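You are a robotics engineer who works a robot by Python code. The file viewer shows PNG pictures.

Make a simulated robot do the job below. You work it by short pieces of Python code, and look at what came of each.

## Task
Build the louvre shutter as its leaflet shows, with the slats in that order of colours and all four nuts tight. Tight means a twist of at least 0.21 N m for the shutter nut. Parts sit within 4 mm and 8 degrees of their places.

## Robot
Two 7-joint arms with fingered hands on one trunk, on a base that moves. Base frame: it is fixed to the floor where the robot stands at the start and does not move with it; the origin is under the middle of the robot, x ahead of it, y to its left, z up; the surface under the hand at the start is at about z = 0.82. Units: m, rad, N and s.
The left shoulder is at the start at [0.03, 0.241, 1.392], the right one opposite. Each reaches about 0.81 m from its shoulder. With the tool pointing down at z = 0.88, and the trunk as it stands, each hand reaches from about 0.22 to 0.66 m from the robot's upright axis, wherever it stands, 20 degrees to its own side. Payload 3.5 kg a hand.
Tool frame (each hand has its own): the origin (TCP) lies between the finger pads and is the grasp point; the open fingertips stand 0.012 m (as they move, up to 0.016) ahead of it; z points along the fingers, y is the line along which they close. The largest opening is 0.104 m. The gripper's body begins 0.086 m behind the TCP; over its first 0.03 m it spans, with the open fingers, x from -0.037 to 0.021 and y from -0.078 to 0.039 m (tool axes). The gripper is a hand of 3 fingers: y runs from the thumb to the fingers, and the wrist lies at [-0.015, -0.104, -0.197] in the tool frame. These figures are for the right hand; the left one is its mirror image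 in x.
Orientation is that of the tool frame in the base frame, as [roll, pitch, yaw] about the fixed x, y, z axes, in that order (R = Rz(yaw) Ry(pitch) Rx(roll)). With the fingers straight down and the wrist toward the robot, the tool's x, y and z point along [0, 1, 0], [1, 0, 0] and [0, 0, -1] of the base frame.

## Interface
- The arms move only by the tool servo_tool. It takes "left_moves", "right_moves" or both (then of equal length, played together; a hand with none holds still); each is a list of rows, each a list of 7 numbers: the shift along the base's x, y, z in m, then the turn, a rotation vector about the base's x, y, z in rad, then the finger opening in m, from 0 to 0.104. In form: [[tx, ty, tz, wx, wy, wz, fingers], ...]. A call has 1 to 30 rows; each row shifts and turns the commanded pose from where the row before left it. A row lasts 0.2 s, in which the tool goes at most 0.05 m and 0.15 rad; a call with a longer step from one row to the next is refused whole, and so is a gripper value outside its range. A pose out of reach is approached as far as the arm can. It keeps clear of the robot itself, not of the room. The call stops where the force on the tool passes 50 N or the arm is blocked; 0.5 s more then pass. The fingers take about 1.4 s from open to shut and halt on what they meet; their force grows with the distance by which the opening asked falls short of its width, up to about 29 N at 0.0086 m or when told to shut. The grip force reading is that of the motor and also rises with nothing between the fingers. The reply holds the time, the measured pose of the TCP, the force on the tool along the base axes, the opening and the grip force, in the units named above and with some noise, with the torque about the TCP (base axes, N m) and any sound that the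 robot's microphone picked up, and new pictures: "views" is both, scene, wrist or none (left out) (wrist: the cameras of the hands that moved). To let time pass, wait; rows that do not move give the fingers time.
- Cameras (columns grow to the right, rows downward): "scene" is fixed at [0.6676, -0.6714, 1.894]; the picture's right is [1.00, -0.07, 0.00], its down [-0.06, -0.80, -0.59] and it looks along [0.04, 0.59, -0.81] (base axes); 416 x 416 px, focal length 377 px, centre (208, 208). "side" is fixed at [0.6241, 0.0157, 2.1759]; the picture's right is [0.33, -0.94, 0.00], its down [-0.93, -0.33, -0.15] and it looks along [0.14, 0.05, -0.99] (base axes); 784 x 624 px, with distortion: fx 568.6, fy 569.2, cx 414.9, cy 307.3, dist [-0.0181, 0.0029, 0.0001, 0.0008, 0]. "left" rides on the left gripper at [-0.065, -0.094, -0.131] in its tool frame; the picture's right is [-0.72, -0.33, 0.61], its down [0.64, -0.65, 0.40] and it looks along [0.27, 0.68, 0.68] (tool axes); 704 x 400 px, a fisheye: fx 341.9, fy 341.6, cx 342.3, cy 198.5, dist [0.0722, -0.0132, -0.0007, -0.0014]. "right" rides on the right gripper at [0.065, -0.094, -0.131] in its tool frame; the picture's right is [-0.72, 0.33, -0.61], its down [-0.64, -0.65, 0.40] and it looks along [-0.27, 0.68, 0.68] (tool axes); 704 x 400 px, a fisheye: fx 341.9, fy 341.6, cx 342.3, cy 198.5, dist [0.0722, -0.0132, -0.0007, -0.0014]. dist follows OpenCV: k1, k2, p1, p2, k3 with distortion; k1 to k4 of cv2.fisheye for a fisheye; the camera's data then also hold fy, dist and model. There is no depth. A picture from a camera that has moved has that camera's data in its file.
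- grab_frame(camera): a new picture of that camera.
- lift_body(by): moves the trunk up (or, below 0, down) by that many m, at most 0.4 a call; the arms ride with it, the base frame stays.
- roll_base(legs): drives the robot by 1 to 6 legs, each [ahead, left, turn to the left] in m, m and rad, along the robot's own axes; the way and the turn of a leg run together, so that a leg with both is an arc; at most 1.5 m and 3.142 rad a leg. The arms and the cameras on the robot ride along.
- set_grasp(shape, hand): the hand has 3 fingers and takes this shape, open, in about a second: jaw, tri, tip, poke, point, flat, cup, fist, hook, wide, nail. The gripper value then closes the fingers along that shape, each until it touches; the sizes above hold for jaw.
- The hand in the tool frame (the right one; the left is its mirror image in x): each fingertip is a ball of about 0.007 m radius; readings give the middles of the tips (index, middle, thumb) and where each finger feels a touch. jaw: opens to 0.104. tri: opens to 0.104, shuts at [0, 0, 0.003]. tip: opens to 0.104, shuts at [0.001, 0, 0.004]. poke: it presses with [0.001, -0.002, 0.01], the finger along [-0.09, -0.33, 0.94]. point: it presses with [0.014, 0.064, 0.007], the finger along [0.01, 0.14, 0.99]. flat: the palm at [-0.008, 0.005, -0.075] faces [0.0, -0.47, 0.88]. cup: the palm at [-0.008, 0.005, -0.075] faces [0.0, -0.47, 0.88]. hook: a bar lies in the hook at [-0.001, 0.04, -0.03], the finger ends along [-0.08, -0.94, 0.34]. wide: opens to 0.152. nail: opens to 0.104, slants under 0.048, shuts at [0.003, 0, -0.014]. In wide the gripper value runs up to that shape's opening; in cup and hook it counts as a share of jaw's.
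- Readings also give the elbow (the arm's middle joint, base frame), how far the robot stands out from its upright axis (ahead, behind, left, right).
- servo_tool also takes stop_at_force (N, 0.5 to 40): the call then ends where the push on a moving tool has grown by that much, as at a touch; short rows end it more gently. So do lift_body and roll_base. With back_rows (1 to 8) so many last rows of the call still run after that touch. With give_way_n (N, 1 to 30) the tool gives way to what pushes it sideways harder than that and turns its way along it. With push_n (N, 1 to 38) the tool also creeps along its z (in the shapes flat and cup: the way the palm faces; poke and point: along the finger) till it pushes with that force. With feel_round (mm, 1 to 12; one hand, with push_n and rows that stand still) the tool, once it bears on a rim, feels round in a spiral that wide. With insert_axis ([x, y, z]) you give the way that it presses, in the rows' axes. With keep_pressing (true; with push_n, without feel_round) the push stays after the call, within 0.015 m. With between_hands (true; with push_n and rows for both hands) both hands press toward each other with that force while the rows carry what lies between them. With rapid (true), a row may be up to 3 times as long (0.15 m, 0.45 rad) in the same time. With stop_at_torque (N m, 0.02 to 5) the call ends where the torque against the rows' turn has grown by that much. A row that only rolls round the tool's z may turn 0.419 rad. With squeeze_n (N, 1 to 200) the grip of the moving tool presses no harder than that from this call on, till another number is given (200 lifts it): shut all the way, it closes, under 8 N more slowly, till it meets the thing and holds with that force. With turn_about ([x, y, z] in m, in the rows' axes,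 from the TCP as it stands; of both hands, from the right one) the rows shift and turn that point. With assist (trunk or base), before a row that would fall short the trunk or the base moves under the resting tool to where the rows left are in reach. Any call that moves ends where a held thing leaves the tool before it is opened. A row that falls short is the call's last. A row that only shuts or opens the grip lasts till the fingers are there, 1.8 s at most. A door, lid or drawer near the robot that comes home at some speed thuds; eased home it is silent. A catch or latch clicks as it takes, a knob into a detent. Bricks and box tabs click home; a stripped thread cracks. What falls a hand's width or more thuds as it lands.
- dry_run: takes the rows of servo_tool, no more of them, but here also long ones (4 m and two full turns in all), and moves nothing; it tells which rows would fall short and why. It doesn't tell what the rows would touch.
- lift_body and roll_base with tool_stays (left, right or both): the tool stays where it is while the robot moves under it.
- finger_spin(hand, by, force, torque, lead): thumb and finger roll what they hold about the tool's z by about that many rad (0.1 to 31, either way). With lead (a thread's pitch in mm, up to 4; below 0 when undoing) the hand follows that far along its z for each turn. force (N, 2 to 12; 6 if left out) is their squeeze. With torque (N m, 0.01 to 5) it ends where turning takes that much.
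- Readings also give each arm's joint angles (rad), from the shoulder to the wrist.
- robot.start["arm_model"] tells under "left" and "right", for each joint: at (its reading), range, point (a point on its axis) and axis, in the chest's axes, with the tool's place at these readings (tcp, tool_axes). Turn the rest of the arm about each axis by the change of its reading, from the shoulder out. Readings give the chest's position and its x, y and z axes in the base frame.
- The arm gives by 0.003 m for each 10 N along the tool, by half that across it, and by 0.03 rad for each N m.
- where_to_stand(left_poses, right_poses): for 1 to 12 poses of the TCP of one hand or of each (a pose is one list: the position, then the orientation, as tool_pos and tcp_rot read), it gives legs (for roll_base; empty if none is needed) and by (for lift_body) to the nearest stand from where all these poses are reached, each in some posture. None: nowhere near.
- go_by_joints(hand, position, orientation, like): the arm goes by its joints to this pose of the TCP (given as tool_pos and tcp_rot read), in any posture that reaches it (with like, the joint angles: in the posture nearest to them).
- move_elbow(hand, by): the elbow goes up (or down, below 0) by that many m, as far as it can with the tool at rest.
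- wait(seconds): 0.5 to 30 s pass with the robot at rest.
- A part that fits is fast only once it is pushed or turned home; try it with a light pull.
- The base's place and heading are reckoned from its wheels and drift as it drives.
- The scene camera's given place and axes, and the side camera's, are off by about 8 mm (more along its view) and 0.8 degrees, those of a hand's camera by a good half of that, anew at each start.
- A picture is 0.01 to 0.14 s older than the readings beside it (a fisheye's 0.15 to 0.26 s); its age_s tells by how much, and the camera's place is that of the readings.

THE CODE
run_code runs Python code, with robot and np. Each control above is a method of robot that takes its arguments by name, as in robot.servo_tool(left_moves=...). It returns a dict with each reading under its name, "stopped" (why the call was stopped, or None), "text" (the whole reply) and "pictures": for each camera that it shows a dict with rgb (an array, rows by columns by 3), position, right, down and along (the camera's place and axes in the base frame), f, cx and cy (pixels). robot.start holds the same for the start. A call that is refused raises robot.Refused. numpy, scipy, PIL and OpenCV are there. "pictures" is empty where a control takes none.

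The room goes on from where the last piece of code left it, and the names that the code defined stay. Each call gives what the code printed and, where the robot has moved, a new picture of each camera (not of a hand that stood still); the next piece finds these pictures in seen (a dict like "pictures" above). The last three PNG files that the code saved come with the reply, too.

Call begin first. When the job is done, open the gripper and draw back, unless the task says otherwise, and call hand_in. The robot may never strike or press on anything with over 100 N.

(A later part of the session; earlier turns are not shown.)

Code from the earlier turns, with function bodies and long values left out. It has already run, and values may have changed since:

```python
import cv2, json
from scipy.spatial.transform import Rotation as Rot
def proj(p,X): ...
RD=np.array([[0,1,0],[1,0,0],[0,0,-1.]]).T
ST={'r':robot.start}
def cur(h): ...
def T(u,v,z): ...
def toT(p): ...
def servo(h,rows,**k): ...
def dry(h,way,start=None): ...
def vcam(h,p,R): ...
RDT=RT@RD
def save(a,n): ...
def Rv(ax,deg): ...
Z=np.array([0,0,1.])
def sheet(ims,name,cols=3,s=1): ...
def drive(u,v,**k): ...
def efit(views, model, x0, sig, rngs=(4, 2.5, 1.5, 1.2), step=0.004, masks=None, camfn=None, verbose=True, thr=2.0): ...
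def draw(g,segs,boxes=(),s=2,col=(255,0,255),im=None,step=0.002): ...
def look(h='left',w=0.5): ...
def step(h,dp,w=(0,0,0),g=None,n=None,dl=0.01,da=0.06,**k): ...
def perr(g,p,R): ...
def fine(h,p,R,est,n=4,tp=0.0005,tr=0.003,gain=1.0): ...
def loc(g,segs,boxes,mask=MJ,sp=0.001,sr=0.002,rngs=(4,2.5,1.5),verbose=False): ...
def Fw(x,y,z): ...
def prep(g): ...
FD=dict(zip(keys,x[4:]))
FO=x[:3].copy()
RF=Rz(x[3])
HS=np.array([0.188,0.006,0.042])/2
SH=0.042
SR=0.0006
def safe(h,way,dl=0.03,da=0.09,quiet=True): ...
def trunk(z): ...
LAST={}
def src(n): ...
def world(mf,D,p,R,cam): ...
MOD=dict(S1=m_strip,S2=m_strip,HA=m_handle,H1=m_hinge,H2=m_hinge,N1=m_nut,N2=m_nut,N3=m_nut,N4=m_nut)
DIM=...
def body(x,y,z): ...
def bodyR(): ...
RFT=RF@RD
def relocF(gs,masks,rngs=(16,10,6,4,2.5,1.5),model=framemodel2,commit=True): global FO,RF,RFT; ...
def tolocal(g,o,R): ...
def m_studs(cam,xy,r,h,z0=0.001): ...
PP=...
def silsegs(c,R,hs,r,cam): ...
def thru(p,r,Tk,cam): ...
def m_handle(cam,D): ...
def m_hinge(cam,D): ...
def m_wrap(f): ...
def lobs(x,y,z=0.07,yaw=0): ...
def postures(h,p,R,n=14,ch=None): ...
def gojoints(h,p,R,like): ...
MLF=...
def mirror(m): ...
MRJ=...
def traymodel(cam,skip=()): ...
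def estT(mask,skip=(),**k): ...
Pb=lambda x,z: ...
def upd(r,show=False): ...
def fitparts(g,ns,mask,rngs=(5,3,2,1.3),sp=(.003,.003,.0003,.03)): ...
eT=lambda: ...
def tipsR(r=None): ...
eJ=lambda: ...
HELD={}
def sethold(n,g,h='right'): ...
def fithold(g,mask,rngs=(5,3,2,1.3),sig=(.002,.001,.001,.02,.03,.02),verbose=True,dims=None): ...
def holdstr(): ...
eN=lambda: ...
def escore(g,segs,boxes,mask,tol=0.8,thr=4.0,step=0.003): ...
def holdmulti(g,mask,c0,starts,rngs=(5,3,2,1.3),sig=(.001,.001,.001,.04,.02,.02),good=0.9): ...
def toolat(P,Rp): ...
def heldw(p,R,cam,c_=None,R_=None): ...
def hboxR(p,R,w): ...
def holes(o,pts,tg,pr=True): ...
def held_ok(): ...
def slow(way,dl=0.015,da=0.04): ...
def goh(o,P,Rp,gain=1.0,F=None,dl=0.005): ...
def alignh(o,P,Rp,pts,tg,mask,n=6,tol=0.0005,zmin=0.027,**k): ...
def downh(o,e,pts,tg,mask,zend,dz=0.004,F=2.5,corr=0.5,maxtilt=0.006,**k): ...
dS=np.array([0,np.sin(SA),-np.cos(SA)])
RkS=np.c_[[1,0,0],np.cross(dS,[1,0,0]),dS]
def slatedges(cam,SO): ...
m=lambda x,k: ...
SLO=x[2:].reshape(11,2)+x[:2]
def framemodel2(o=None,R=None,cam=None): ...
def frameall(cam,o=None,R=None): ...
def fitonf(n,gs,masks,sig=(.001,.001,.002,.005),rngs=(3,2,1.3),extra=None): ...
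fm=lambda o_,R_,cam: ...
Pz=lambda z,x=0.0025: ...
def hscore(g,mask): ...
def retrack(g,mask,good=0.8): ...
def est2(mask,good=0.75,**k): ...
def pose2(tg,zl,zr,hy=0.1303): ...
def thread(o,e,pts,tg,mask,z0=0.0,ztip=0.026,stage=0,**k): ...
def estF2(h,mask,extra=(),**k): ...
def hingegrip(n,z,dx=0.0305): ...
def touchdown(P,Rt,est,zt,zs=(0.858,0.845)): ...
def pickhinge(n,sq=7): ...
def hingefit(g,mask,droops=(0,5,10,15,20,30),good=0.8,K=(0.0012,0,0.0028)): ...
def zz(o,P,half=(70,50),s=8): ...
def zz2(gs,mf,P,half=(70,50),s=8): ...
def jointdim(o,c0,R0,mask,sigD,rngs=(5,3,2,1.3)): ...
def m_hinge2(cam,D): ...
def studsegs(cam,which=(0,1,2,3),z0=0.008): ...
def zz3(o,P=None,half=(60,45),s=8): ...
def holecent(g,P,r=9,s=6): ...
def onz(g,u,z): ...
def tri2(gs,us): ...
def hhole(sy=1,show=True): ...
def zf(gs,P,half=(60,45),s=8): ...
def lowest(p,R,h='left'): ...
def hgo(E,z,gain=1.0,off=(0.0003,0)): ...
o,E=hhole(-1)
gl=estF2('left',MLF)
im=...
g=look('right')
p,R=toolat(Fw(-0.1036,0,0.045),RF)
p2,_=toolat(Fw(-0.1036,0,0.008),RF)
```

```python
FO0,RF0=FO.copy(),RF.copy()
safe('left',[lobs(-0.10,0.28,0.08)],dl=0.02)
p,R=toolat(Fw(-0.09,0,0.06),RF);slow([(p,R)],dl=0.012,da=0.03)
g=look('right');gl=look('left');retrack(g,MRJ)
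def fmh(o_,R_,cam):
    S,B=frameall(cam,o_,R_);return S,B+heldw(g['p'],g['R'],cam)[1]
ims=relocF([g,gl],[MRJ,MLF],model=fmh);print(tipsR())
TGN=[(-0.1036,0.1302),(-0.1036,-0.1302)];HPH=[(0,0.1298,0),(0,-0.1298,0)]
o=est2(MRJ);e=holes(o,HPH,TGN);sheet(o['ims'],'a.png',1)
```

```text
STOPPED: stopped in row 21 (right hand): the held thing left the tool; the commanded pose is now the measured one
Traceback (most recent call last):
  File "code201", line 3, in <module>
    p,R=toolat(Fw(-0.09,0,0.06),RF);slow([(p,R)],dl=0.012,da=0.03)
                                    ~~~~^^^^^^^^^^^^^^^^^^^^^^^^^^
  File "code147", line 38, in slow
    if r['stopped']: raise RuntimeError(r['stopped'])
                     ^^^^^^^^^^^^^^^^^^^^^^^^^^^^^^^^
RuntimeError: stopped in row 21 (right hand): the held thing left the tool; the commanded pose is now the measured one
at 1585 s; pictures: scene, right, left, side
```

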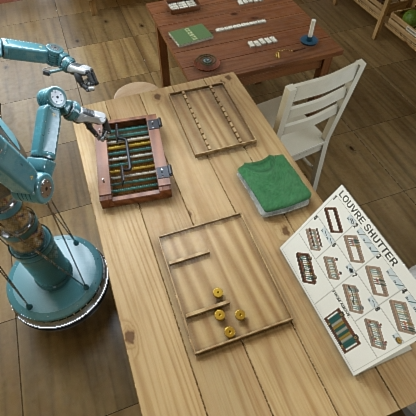

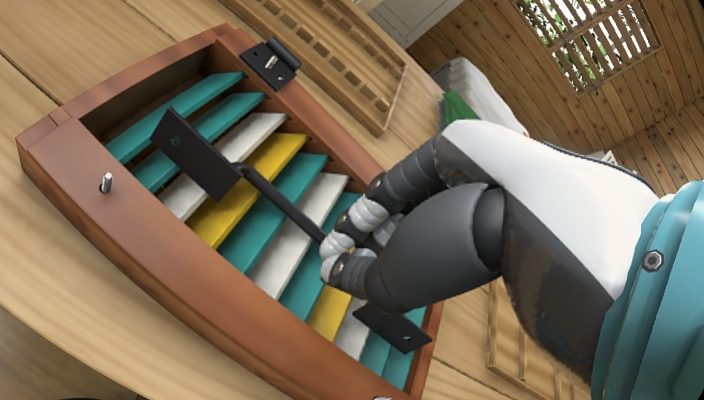

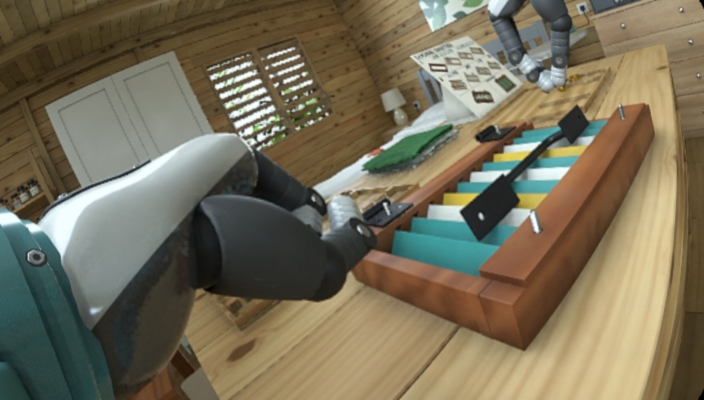

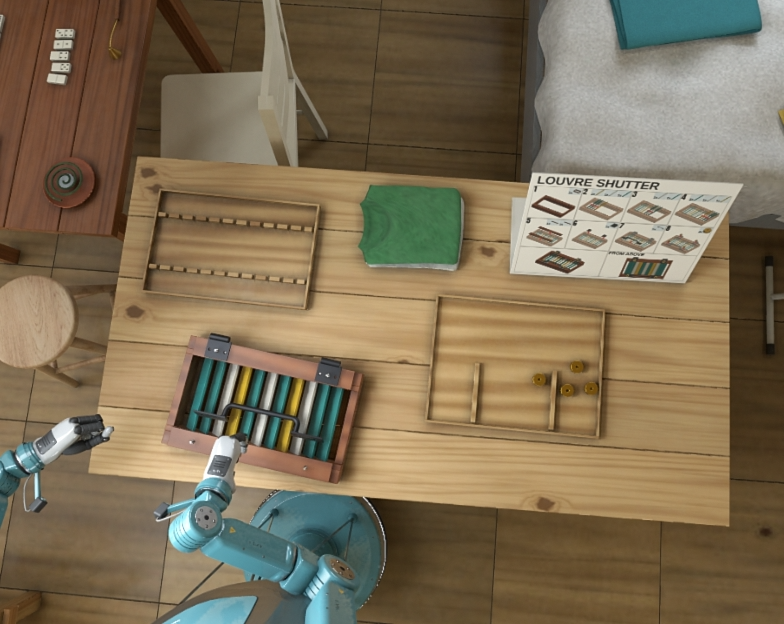

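```python
print(ST['r']['text'][:1500]);HELD.clear()
servo('right',[[0,0,0,0,0,0,0.045]]*2)
print(RF.T@(cur('right')[0]-FO))
g=look('right');gl=look('left')
ims=relocF([g,gl],[MRJ,MLF],model=fm);sheet(ims,'a.png',1)
print(SLO);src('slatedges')
```

```text
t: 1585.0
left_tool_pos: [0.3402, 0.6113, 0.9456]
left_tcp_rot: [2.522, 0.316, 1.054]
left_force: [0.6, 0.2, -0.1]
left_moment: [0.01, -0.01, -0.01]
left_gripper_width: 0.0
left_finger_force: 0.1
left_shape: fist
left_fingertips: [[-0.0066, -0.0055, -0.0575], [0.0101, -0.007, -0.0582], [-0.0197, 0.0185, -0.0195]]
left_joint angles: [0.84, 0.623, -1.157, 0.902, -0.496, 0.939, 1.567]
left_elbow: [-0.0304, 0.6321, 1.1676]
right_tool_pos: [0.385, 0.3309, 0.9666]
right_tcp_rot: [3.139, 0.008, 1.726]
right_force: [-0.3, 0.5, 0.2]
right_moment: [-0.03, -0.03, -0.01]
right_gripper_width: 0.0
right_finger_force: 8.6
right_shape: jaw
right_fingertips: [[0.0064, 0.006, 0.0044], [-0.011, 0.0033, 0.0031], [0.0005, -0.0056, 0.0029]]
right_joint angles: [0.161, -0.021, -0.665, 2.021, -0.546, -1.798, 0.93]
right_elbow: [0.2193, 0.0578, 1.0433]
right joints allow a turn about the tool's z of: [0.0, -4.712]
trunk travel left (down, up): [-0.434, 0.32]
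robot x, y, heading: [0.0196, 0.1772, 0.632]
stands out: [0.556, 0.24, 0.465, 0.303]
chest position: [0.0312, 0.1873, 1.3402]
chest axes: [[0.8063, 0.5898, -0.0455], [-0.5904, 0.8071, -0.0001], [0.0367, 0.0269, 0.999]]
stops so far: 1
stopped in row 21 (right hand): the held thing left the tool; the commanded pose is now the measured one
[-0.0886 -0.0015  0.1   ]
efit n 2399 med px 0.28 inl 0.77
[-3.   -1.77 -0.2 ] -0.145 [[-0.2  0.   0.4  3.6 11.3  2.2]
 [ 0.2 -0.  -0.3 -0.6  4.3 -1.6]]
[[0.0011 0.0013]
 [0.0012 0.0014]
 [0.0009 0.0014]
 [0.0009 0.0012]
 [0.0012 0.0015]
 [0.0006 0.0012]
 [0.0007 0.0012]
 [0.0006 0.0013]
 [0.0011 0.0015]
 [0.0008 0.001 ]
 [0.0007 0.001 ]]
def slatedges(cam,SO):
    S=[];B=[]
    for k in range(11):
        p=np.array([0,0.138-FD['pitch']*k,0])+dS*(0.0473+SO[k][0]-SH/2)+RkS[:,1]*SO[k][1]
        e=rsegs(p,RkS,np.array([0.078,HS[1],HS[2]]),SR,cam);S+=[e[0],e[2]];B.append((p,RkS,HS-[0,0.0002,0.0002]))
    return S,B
at 1588 s; pictures: scene, right, side, a.png
```

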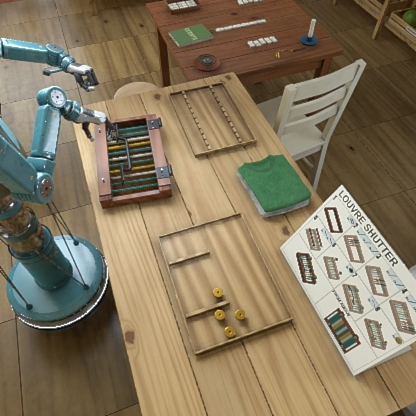

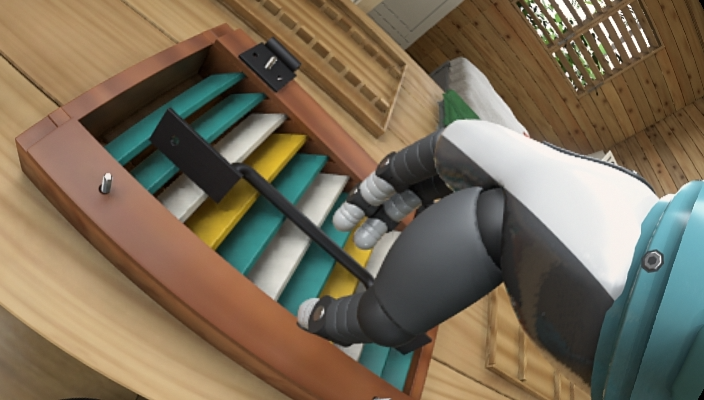

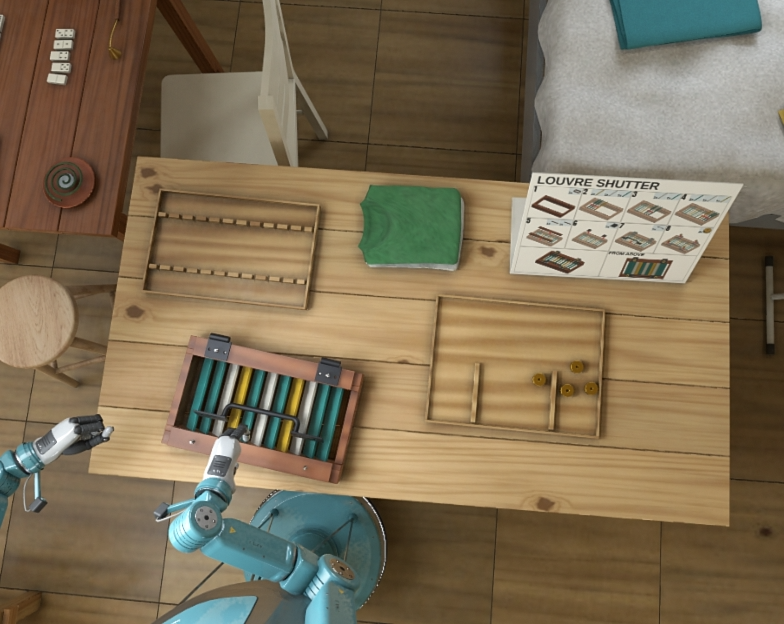

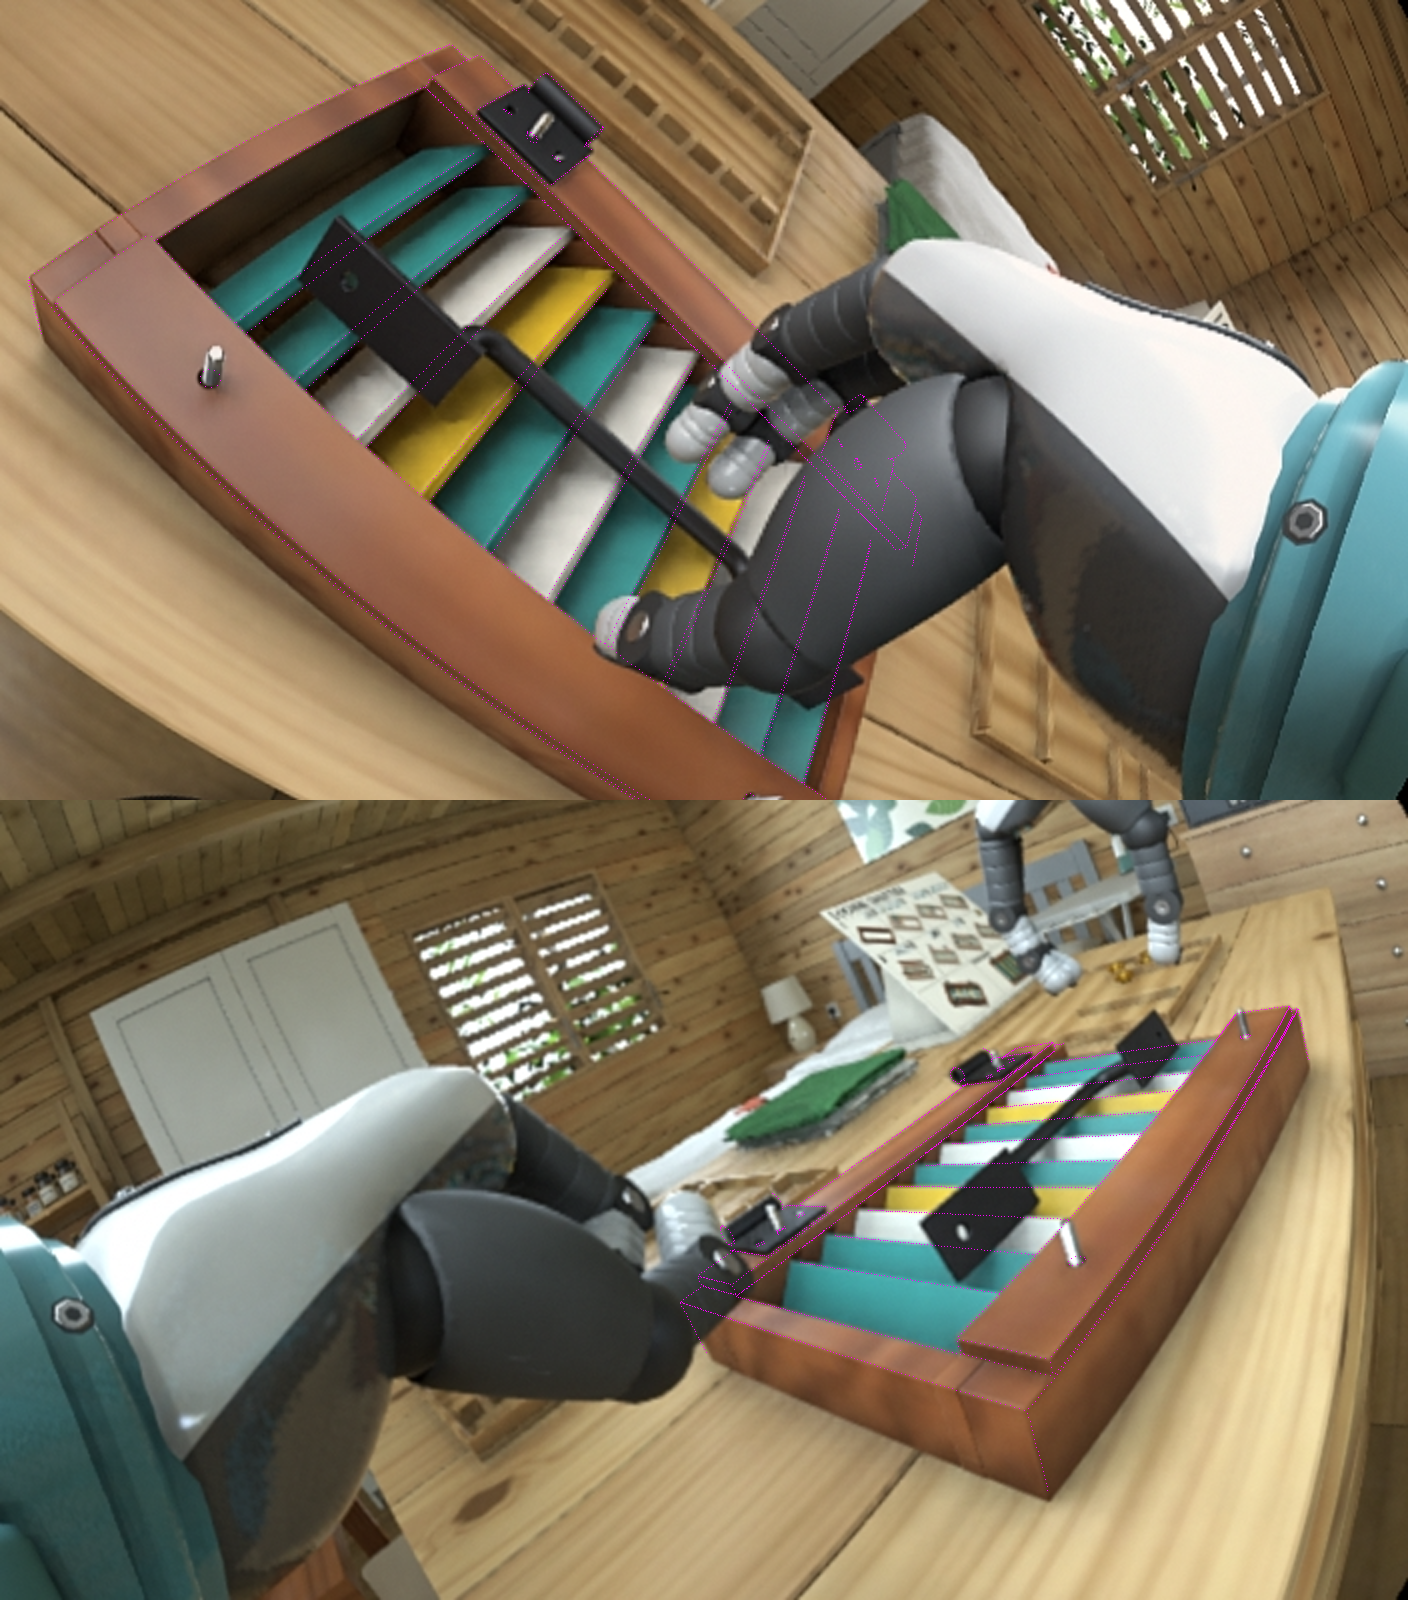

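```python
def fitfree(n,P0,R0,gs,masks,rngs=(12,8,5,3,2,1.3),sig=(.005,.005,.003,.03,.1,.03),extra=None):
    FM=[frameall(g['position']) for g in gs];extra=extra or [[] for g in gs]
    def cf(x,k): d=x[6+6*k:12+6*k];return dict(vcam(gs[k]['hand'],gs[k]['p']+d[:3],Rot.from_rotvec(d[3:]).as_matrix()@gs[k]['R']),rgb=gs[k]['rgb'],f32b=prep(gs[k]))
    ps=lambda x:(P0+RF@x[:3],Rot.from_rotvec(RF@x[3:6]).as_matrix()@R0)
    def m(x,k):
        a,b=world(MOD[n],DIM[n],*ps(x),gs[k]['position']);return np.r_[a,FM[k][0]],b+FM[k][1]+extra[k]
    x,sd=efit(gs,m,np.zeros(6+6*len(gs)),list(sig)+([.0007]*3+[.002]*3)*len(gs),rngs=rngs,step=0.003,masks=masks,camfn=cf,verbose=False)
    P,R=ps(x);sc=[escore(cf(x,k),world(MOD[n],DIM[n],P,R,gs[k]['position'])[0],m(x,k)[1],masks[k]) for k in range(len(gs))]
    print('  free',np.round(sc,2),(RF.T@(P-FO)*1000).round(1),'bar',(RF.T@(P+R[:,2]*0.0353-FO)*1000).round(1),'ydir',(RF.T@R[:,1]).round(3),'roll %.1f'%np.degrees(np.arctan2(RF[:,0]@R[:,2],R[2,2])))
    return P,R,[draw(cf(x,k),*m(x,k)) for k in range(len(gs))],sc
g=estF2('right',MRJ);gl=estF2('left',MLF)
for ur,ul in [((174.5,141),(481.5,215.5)),((169,107),(460.5,211)),((150,139),(479.5,240)),((218,202),(519,200))]:
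    print(tri2([g,gl],[ur,ul]))
```

```text
(array([-40.24, 123.17,  12.91]), [np.float64(0.14), np.float64(0.14)])
(array([-33.93, 141.38,  28.78]), [np.float64(0.86), np.float64(0.86)])
(array([-45.11, 140.83,  -2.16]), [np.float64(0.06), np.float64(0.06)])
(array([-44.54,  67.75,  -1.82]), [np.float64(0.01), np.float64(0.01)])
at 1589 s; pictures: scene, side
```

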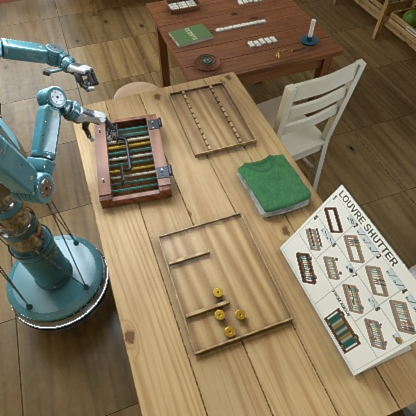

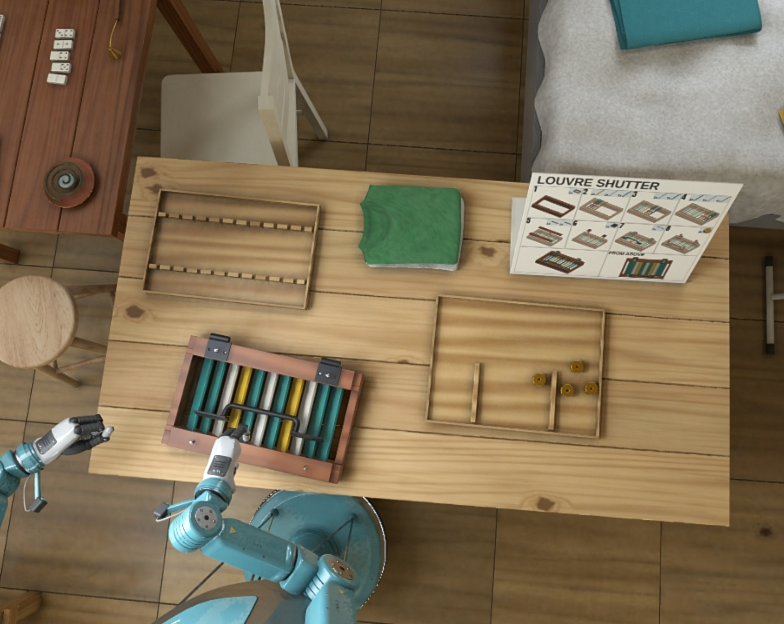

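```python
PH,RH,ims,sc=fitfree('HA',Fw(-0.0395,-0.006,0.013),RF@Rv([0,1,0],109),[g,gl],[MRJ,MLF],rngs=(6,4,3,2,1.3));sheet(ims,'a.png',1)
print(FD,dS,SH,HS,SR)
for k in range(11):
    p=np.array([0,0.138-FD['pitch']*k,0])+dS*(0.0473+SLO[k][0]-SH/2)+RkS[:,1]*SLO[k][1]
    cs=np.array([p+RkS@(np.array([0,a*HS[1],b*HS[2]])) for a in(-1,1) for b in (-1,1)]);print(k,(cs[np.argsort(-cs[:,2])][:,1:]*1000).round(1).tolist())
```

```text
free [0.59 0.79] [-39.9  -5.9  13.5] bar [-6.3 -5.8  2.6] ydir [-0.003  1.    -0.004] roll 108.1
{'hl': np.float64(0.20506390588828682), 'hw': np.float64(0.1246874231873635), 'xi': np.float64(0.08305409250308828), 'xs': np.float64(0.09513620586701638), 'y0': np.float64(0.14452674640009283), 'mw': np.float64(0.012598269791043436), 'pitch': np.float64(0.031085107639704745), 'ang': np.float64(0.6992059495298932), 'wa': np.float64(0.14262633139923273), 'wb': np.float64(0.1333340601164735), 'yr': np.float64(0.1875691564628287)} [ 0.      0.6428 -0.766 ] 0.042 [0.094 0.003 0.021] 0.0006
0 [[143.4, -3.8], [138.8, -7.7], [170.4, -36.0], [165.8, -39.8]]
1 [[112.3, -3.9], [107.7, -7.8], [139.3, -36.1], [134.7, -39.9]]
2 [[81.0, -3.7], [76.4, -7.6], [108.0, -35.9], [103.4, -39.7]]
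3 [[50.1, -3.6], [45.5, -7.5], [77.1, -35.8], [72.5, -39.7]]
4 [[19.0, -4.0], [14.4, -7.8], [46.0, -36.2], [41.4, -40.0]]
5 [[-12.3, -3.3], [-16.9, -7.2], [14.7, -35.5], [10.1, -39.4]]
6 [[-43.3, -3.5], [-47.9, -7.3], [-16.3, -35.7], [-20.9, -39.5]]
7 [[-74.6, -3.4], [-79.2, -7.3], [-47.6, -35.6], [-52.2, -39.5]]
8 [[-105.4, -3.9], [-110.0, -7.8], [-78.4, -36.1], [-83.0, -39.9]]
9 [[-136.3, -3.4], [-140.9, -7.3], [-109.3, -35.6], [-113.9, -39.4]]
10 [[-167.5, -3.3], [-172.0, -7.2], [-140.5, -35.5], [-145.1, -39.4]]
at 1589 s; pictures: a.png
```

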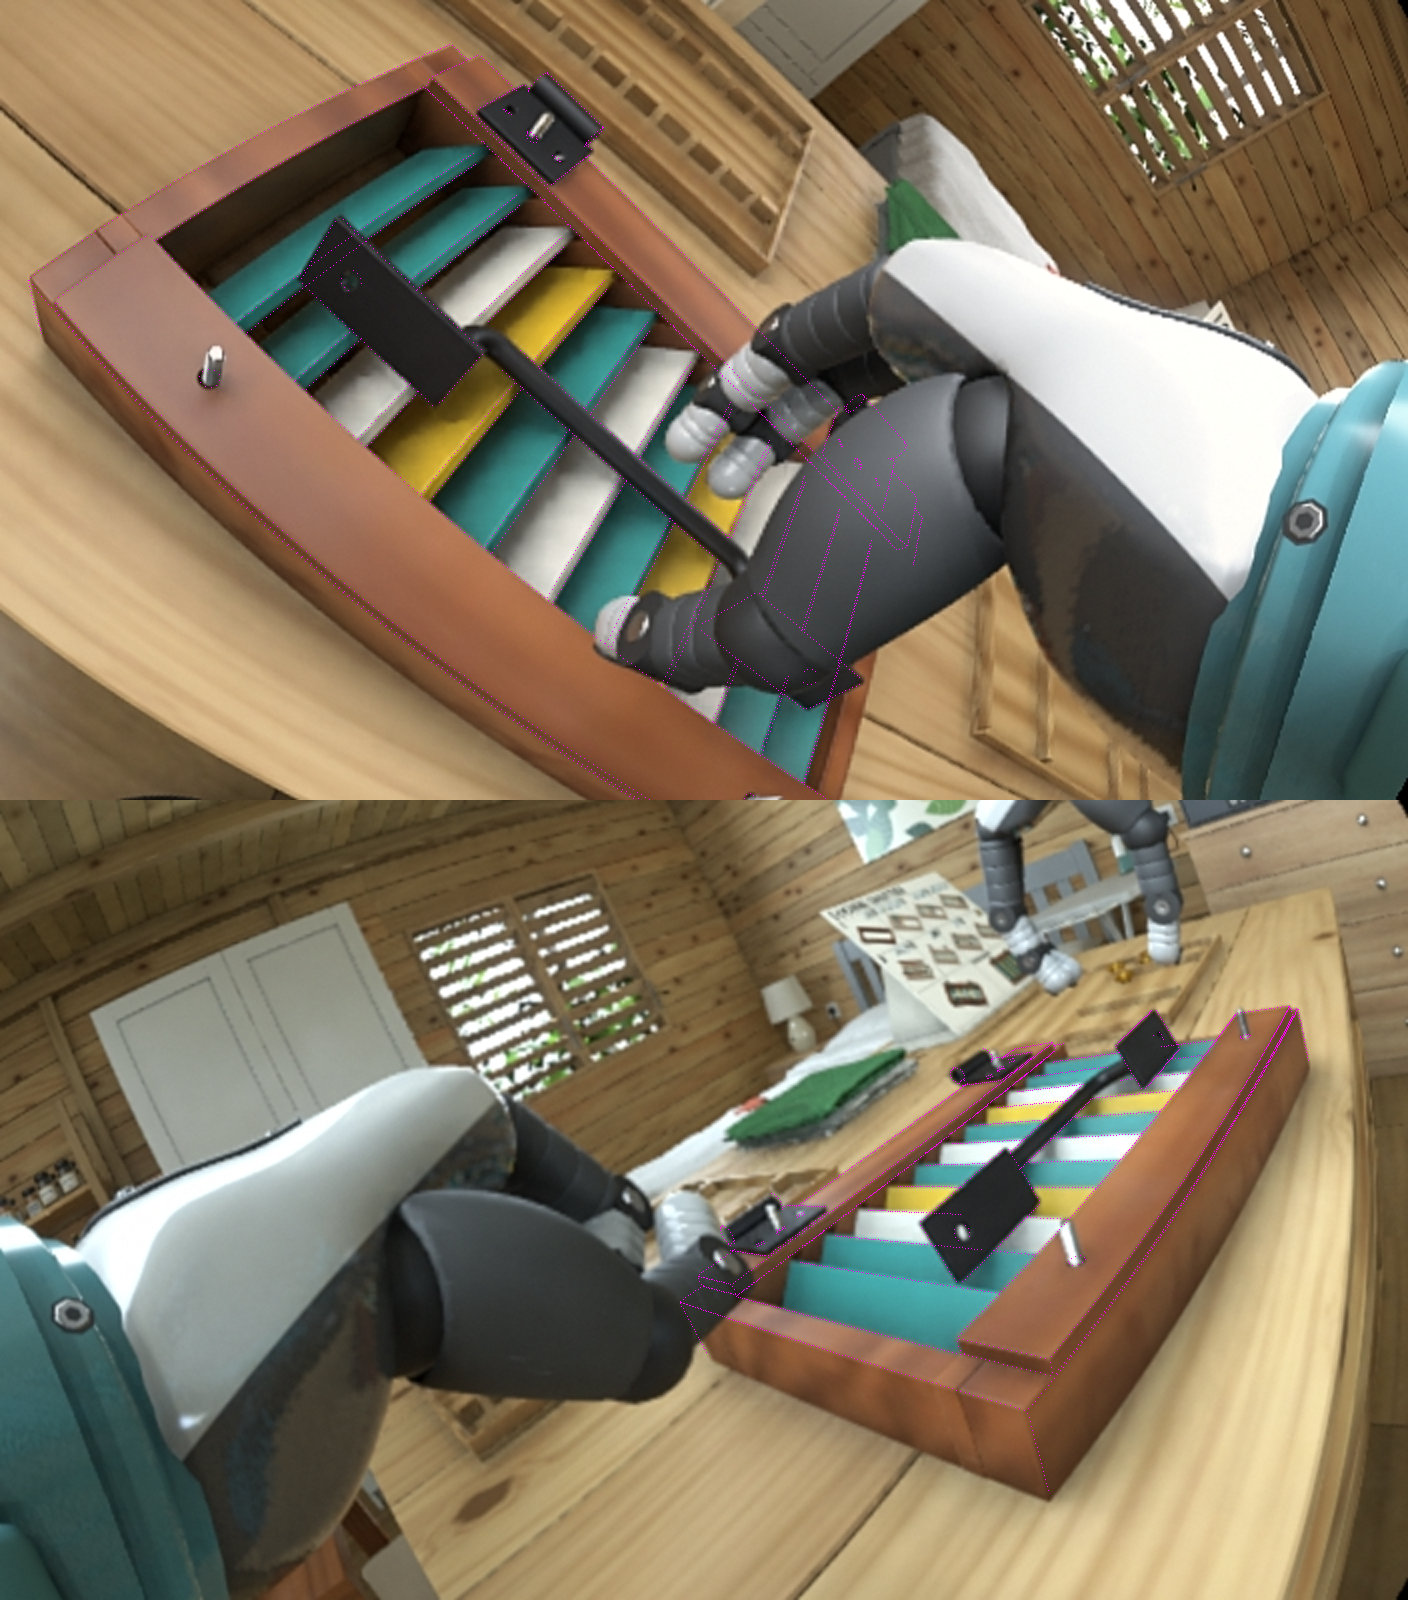

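```python
upd(robot.set_grasp(shape='tip',hand='right'));servo('right',[[0,0,0,0,0,0,0.034]])
BAR=RF.T@(PH+RH[:,2]*0.0353-FO)
def eH():
    g=look('right');S,B=frameall(g['position']);a,b=world(MOD['HA'],DIM['HA'],PH,RH,g['position']);return loc(g,S,B+b,mask=MRJ)
safe('right',[(Fw(-0.03,0.0035,0.08),RFT),(Fw(BAR[0],0.0035,0.04),RFT)],dl=0.015)
g=fine('right',Fw(BAR[0],0.0035,0.02),RFT,eH,n=3,tp=0.0007,tr=0.008);print(tipsR(),np.round(ST['r']['right_joint angles'],2))
gl=estF2('left',MLF);PH,RH,ims,sc=fitfree('HA',PH,RH,[g,gl],[MRJ,MLF],rngs=(4,3,2,1.3),extra=[[],hboxR(g['p'],g['R'],0.034)]);sheet(ims,'a.png',1)
```

```text
fine 0 [  0.41  -0.62 -21.31] [ -2.  -11.2  -3.2] dx [ 0.1 -0.1 -1.2 -1.2 10.4  0.8]
  fine 1 [-0.01  0.43  1.73] [-0.6 -1.8  6. ] dx [-1.2  0.3 -0.3  3.9 16.2 -2.6]
  fine 2 [ 0.78  0.15 -0.35] [ 1.3  6.8 -3.1] dx [-0.6  0.1 -0.8  1.8 10.   0.3]
  fine 3 [-0.04  0.56 -0.39] [ 0.1 -2.3  6.1] dx [-1.1  1.2 -0.8  0.2 11.3 -1.3]
ff 0.0 w 34.0 tips [[0.0, 23.8, 4.5], [-9.1, -3.9, -47.4], [-0.3, -25.0, 2.4]] touch None F [0.1 0.  0.1] [ 0.34  0.16 -0.71  1.64 -0.3  -1.54  1.2 ]
  free [0.75 0.71] [-40.2  -5.9  13.6] bar [-6.4 -5.6  3.6] ydir [-0.008  1.    -0.001] roll 106.4
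at 1598 s; pictures: scene, right, side, a.png
```

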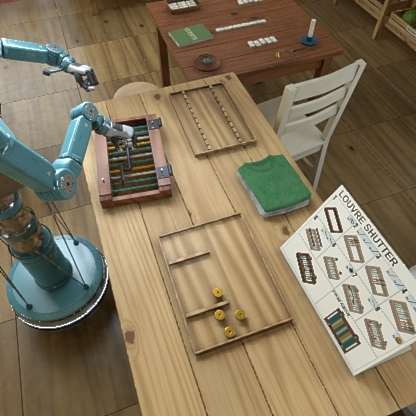

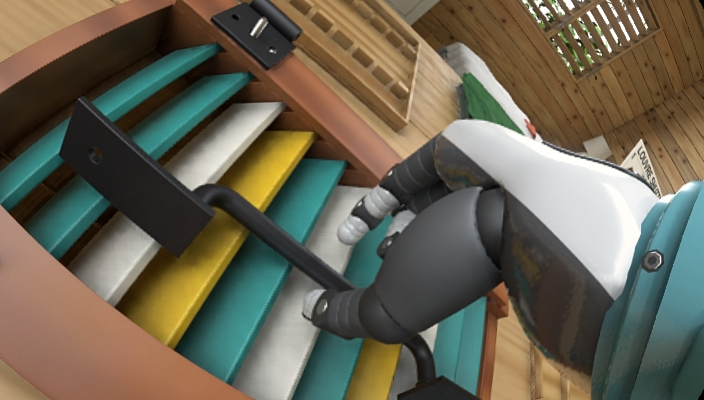

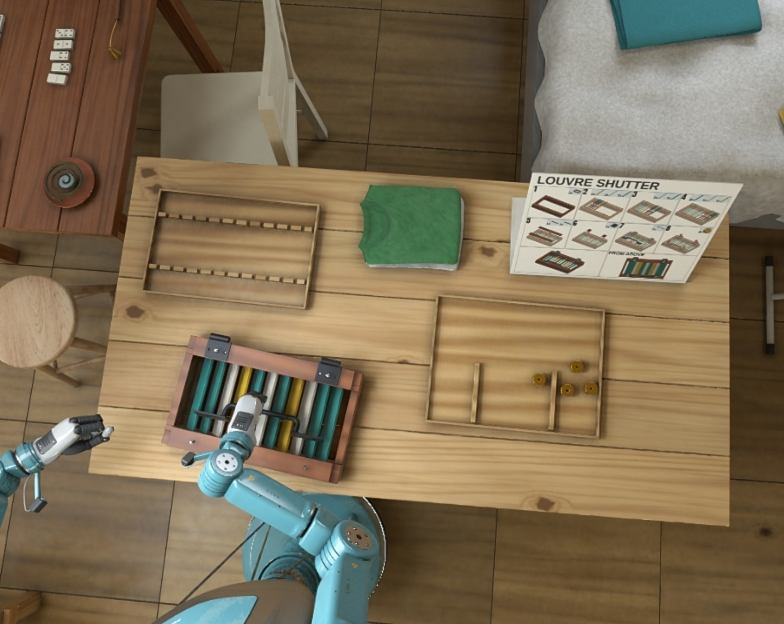

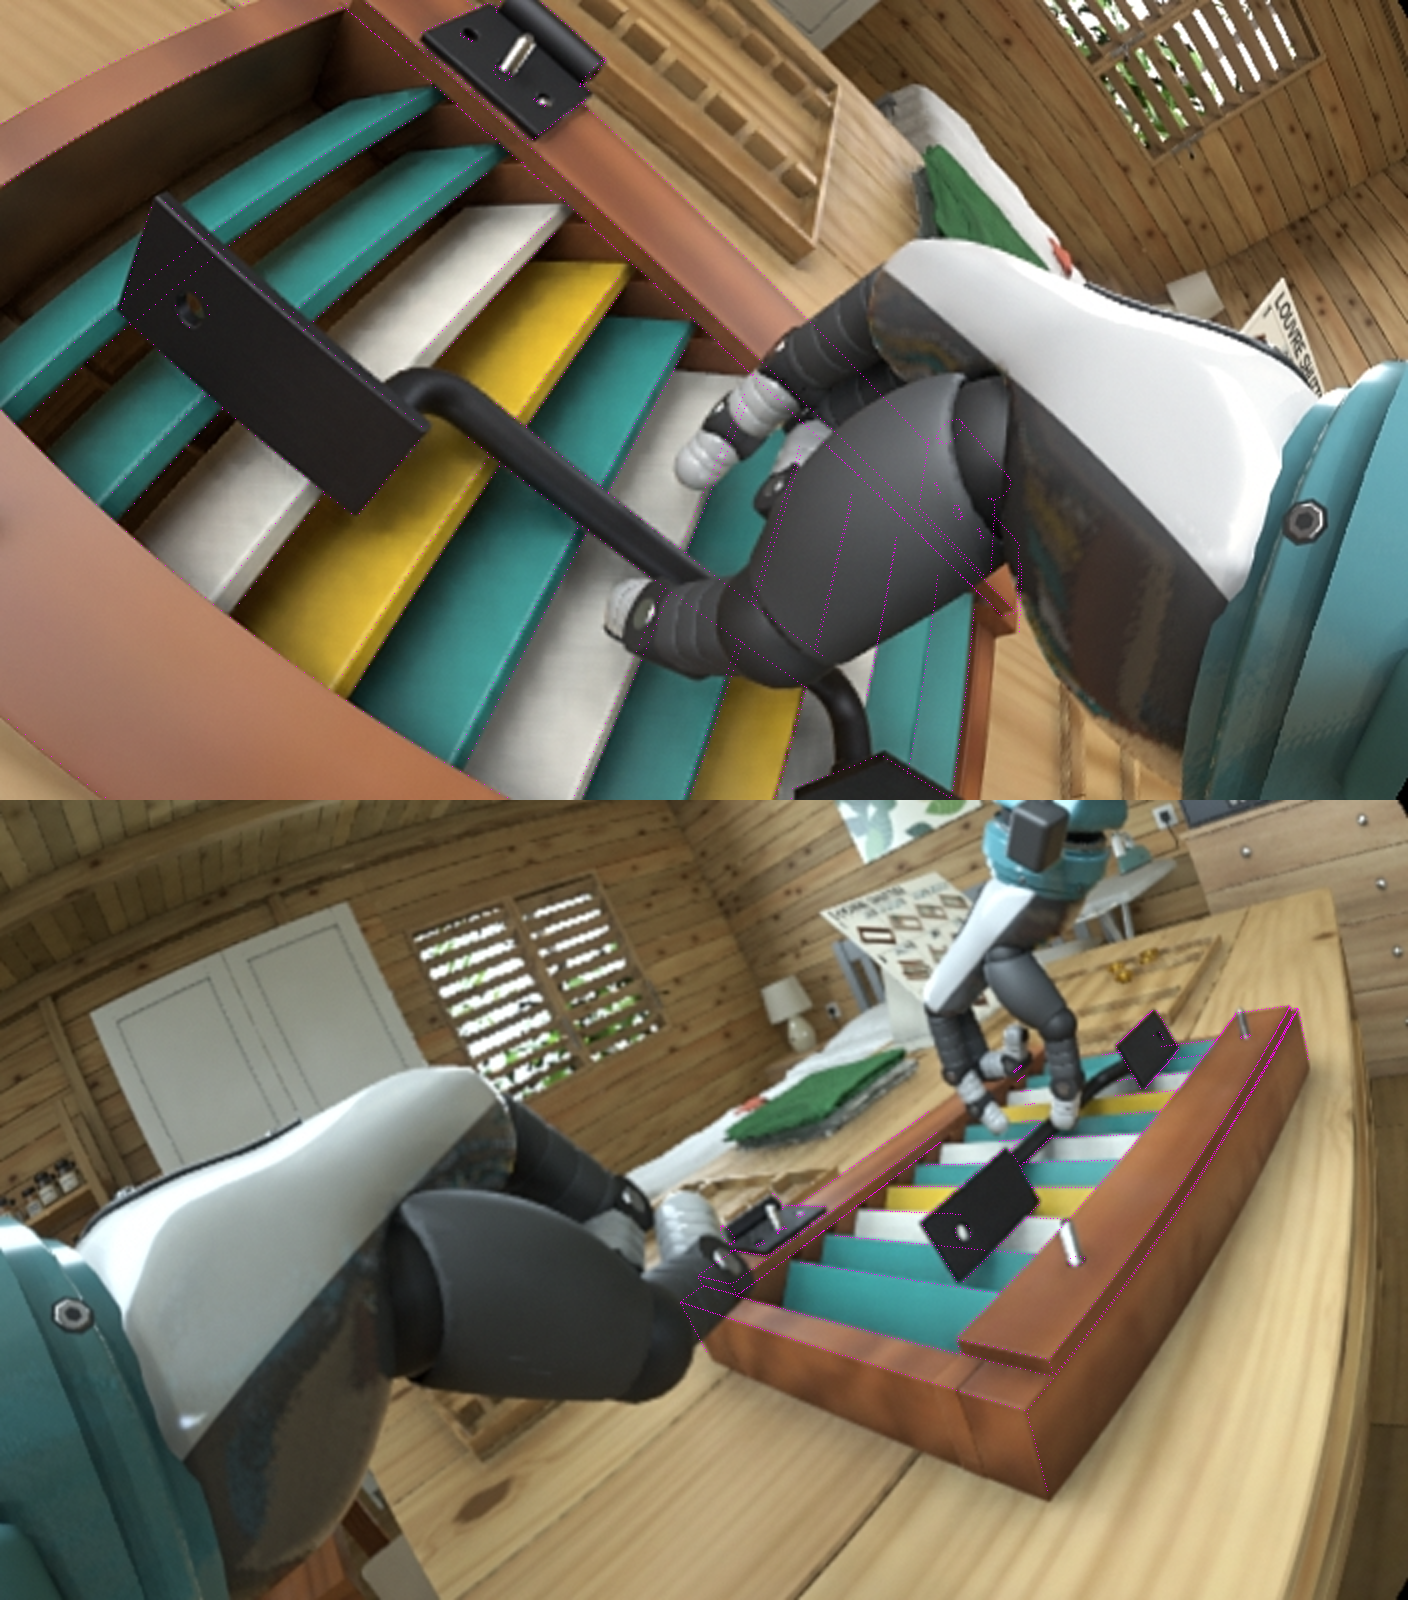

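```python
dp,w=perr(g,Fw(-0.0064,0.0035,0.006),RFT);r=step('right',dp,dl=0.002,stop_at_force=2);print(r['stopped']);g=eH();print(RF.T@(g['p']-FO))
dp,w=perr(g,Fw(-0.0064,0.0035,-0.002),RFT);r=step('right',dp,dl=0.0015,stop_at_force=2);print(r['stopped']);g=eH();print(RF.T@(g['p']-FO),tipsR())
if not r['stopped']:
    r=servo('right',[[0,0,0,0,0,0,0.018],[0,0,0,0,0,0,0.0],[0,0,0,0,0,0,0.0]],squeeze_n=4);g=eH();print(RF.T@(g['p']-FO),tipsR())
gl=estF2('left',MLF);PH,RH,ims,sc=fitfree('HA',PH,RH,[g,gl],[MRJ,MLF],rngs=(6,4,3,2,1.3),extra=[[],hboxR(g['p'],g['R'],0.01)])
save(np.vstack([zoom_ for zoom_ in [cv2.resize(g['rgb'][160:340,240:440],None,fx=4,fy=4,interpolation=cv2.INTER_CUBIC),cv2.resize(gl['rgb'][90:240,430:630],None,fx=4,fy=4,interpolation=cv2.INTER_CUBIC)]]),'a.png')
```

```text
None
[-0.0069  0.0057  0.0066]
STOPPED: stopped in row 6 (right hand): the force on the tool changed by as much as was asked; the commanded pose now lies on the row's line, as far along as the tool got
stopped in row 6 (right hand): the force on the tool changed by as much as was asked; the commanded pose now lies on the row's line, as far along as the tool got
[-0.0068  0.0029 -0.0012] ff 0.0 w 32.8 tips [[0.0, 23.8, 4.5], [-9.1, -3.9, -47.4], [1.6, -24.3, 2.5]] touch [None, None, [-4.7, -26.6, 12.6]] F [0.5 1.4 1.3]
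  free [0.78 0.71] [-40.3  -5.7  13.6] bar [-6.4 -5.4  3.8] ydir [-0.008  1.    -0.001] roll 106.2
at 1604 s; pictures: scene, right, side, a.png
```

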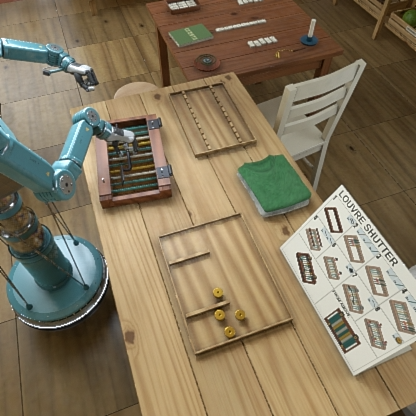

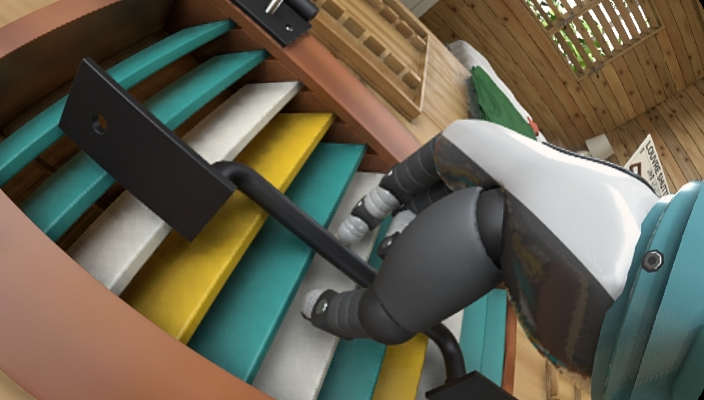

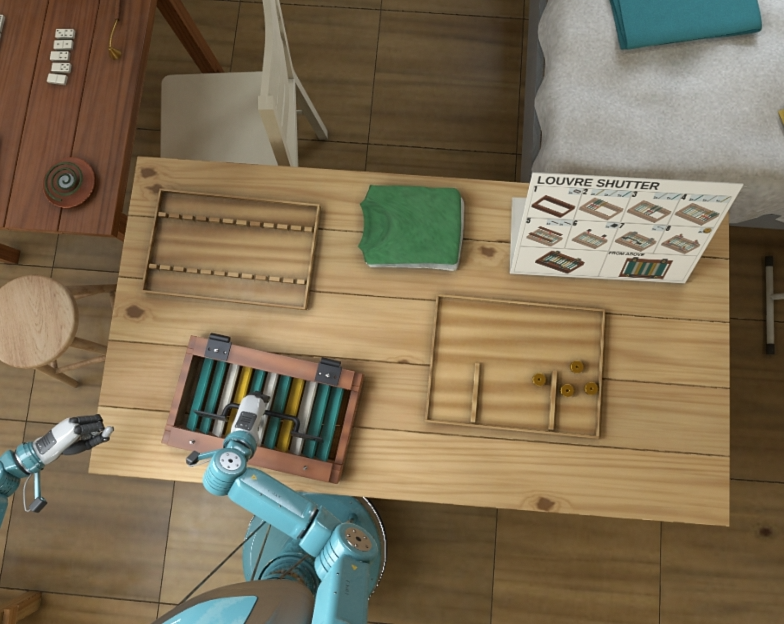

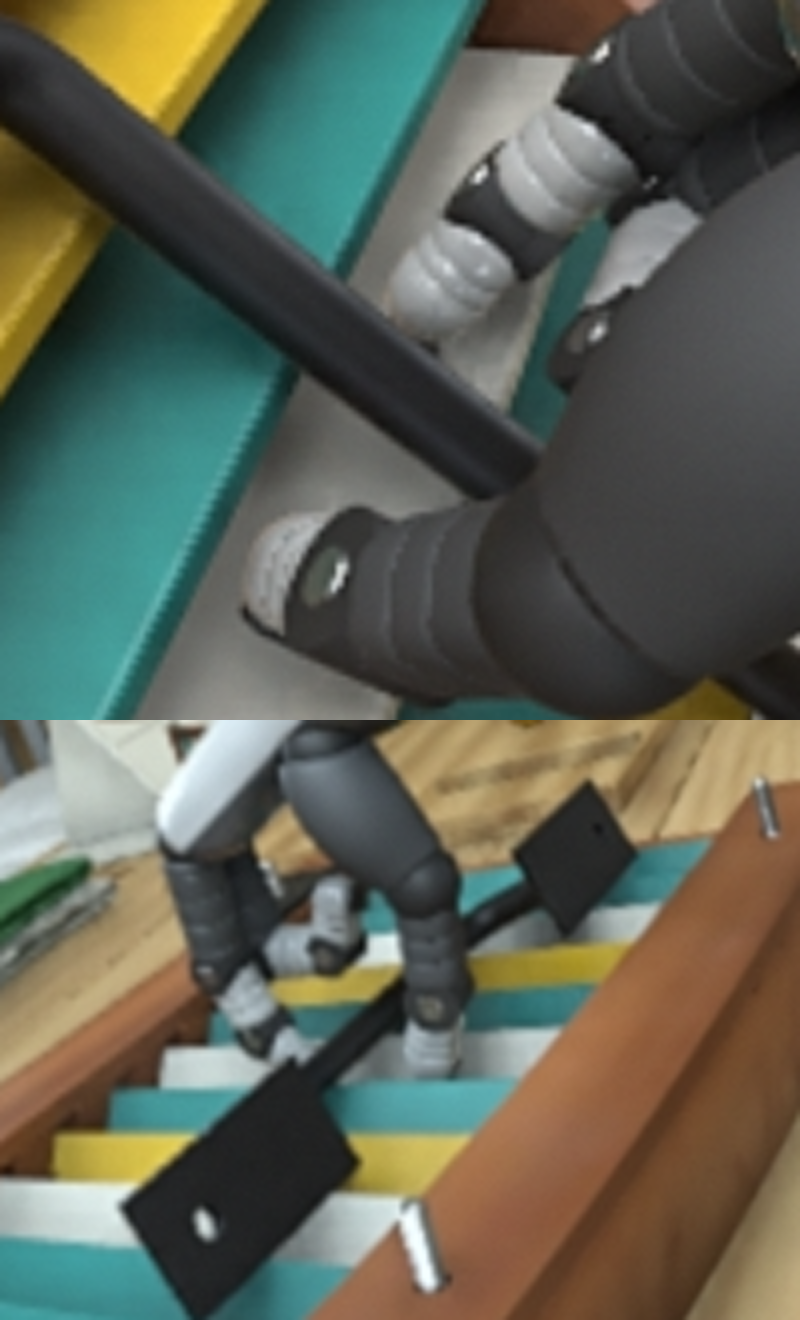

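```python
r=step('right',RF@np.array([0,0.002,0.0005]),dl=0.001);g=eH();print(RF.T@(g['p']-FO),tipsR())
r=servo('right',[[0,0,0,0,0,0,0.018],[0,0,0,0,0,0,0.0],[0,0,0,0,0,0,0.0]],squeeze_n=4);print(r['stopped'])
def chkH(rngs=(6,4,3,2,1.3),pred=None):
    global PH,RH
    if pred is not None: PH,RH=pred
    g=eH();gl=estF2('left',MLF,extra=world(MOD['HA'],DIM['HA'],PH,RH,cur('left')[0])[1]);print('tcp',(RF.T@(g['p']-FO)*1000).round(1),tipsR())
    PH,RH,ims,sc=fitfree('HA',PH,RH,[g,gl],[MRJ,MLF],rngs=rngs,extra=[[],hboxR(g['p'],g['R'],0.01)])
    u=proj(gl,g['p'][None])[0].astype(int);x0=int(np.clip(u[0]-110,0,504));y0=int(np.clip(u[1]-70,0,230))
    save(np.vstack([cv2.resize(g['rgb'][160:340,240:440],None,fx=4,fy=4,interpolation=cv2.INTER_CUBIC),cv2.resize(gl['rgb'][y0:y0+170,x0:x0+200],None,fx=4,fy=4,interpolation=cv2.INTER_CUBIC)]),'a.png');LAST['ims']=ims
    return g,sc
g,sc=chkH()
```

```text
[-0.0067  0.0036 -0.0007] ff 0.0 w 34.4 tips [[0.0, 23.8, 4.5], [-9.1, -3.9, -47.4], [-0.6, -26.1, 3.8]] touch [None, None, [-7.6, -27.4, 11.5]] F [0.8 1.1 0.5]
None
tcp [-6.8  3.5 -1.2] ff 4.2 w 4.6 tips [[0.7, 7.0, 4.9], [-9.0, -3.8, -55.3], [0.2, -9.9, 2.3]] touch [[2.1, 5.4, -1.0], None, [0.2, -5.4, -1.6]] F [-0.4 -0.1 -0. ]
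  free [0.77 0.61] [-40.8  -5.8  14.6] bar [-7.2 -5.3  3.9] ydir [-0.014  1.     0.001] roll 107.7
at 1608 s; pictures: scene, right, side, a.png
```

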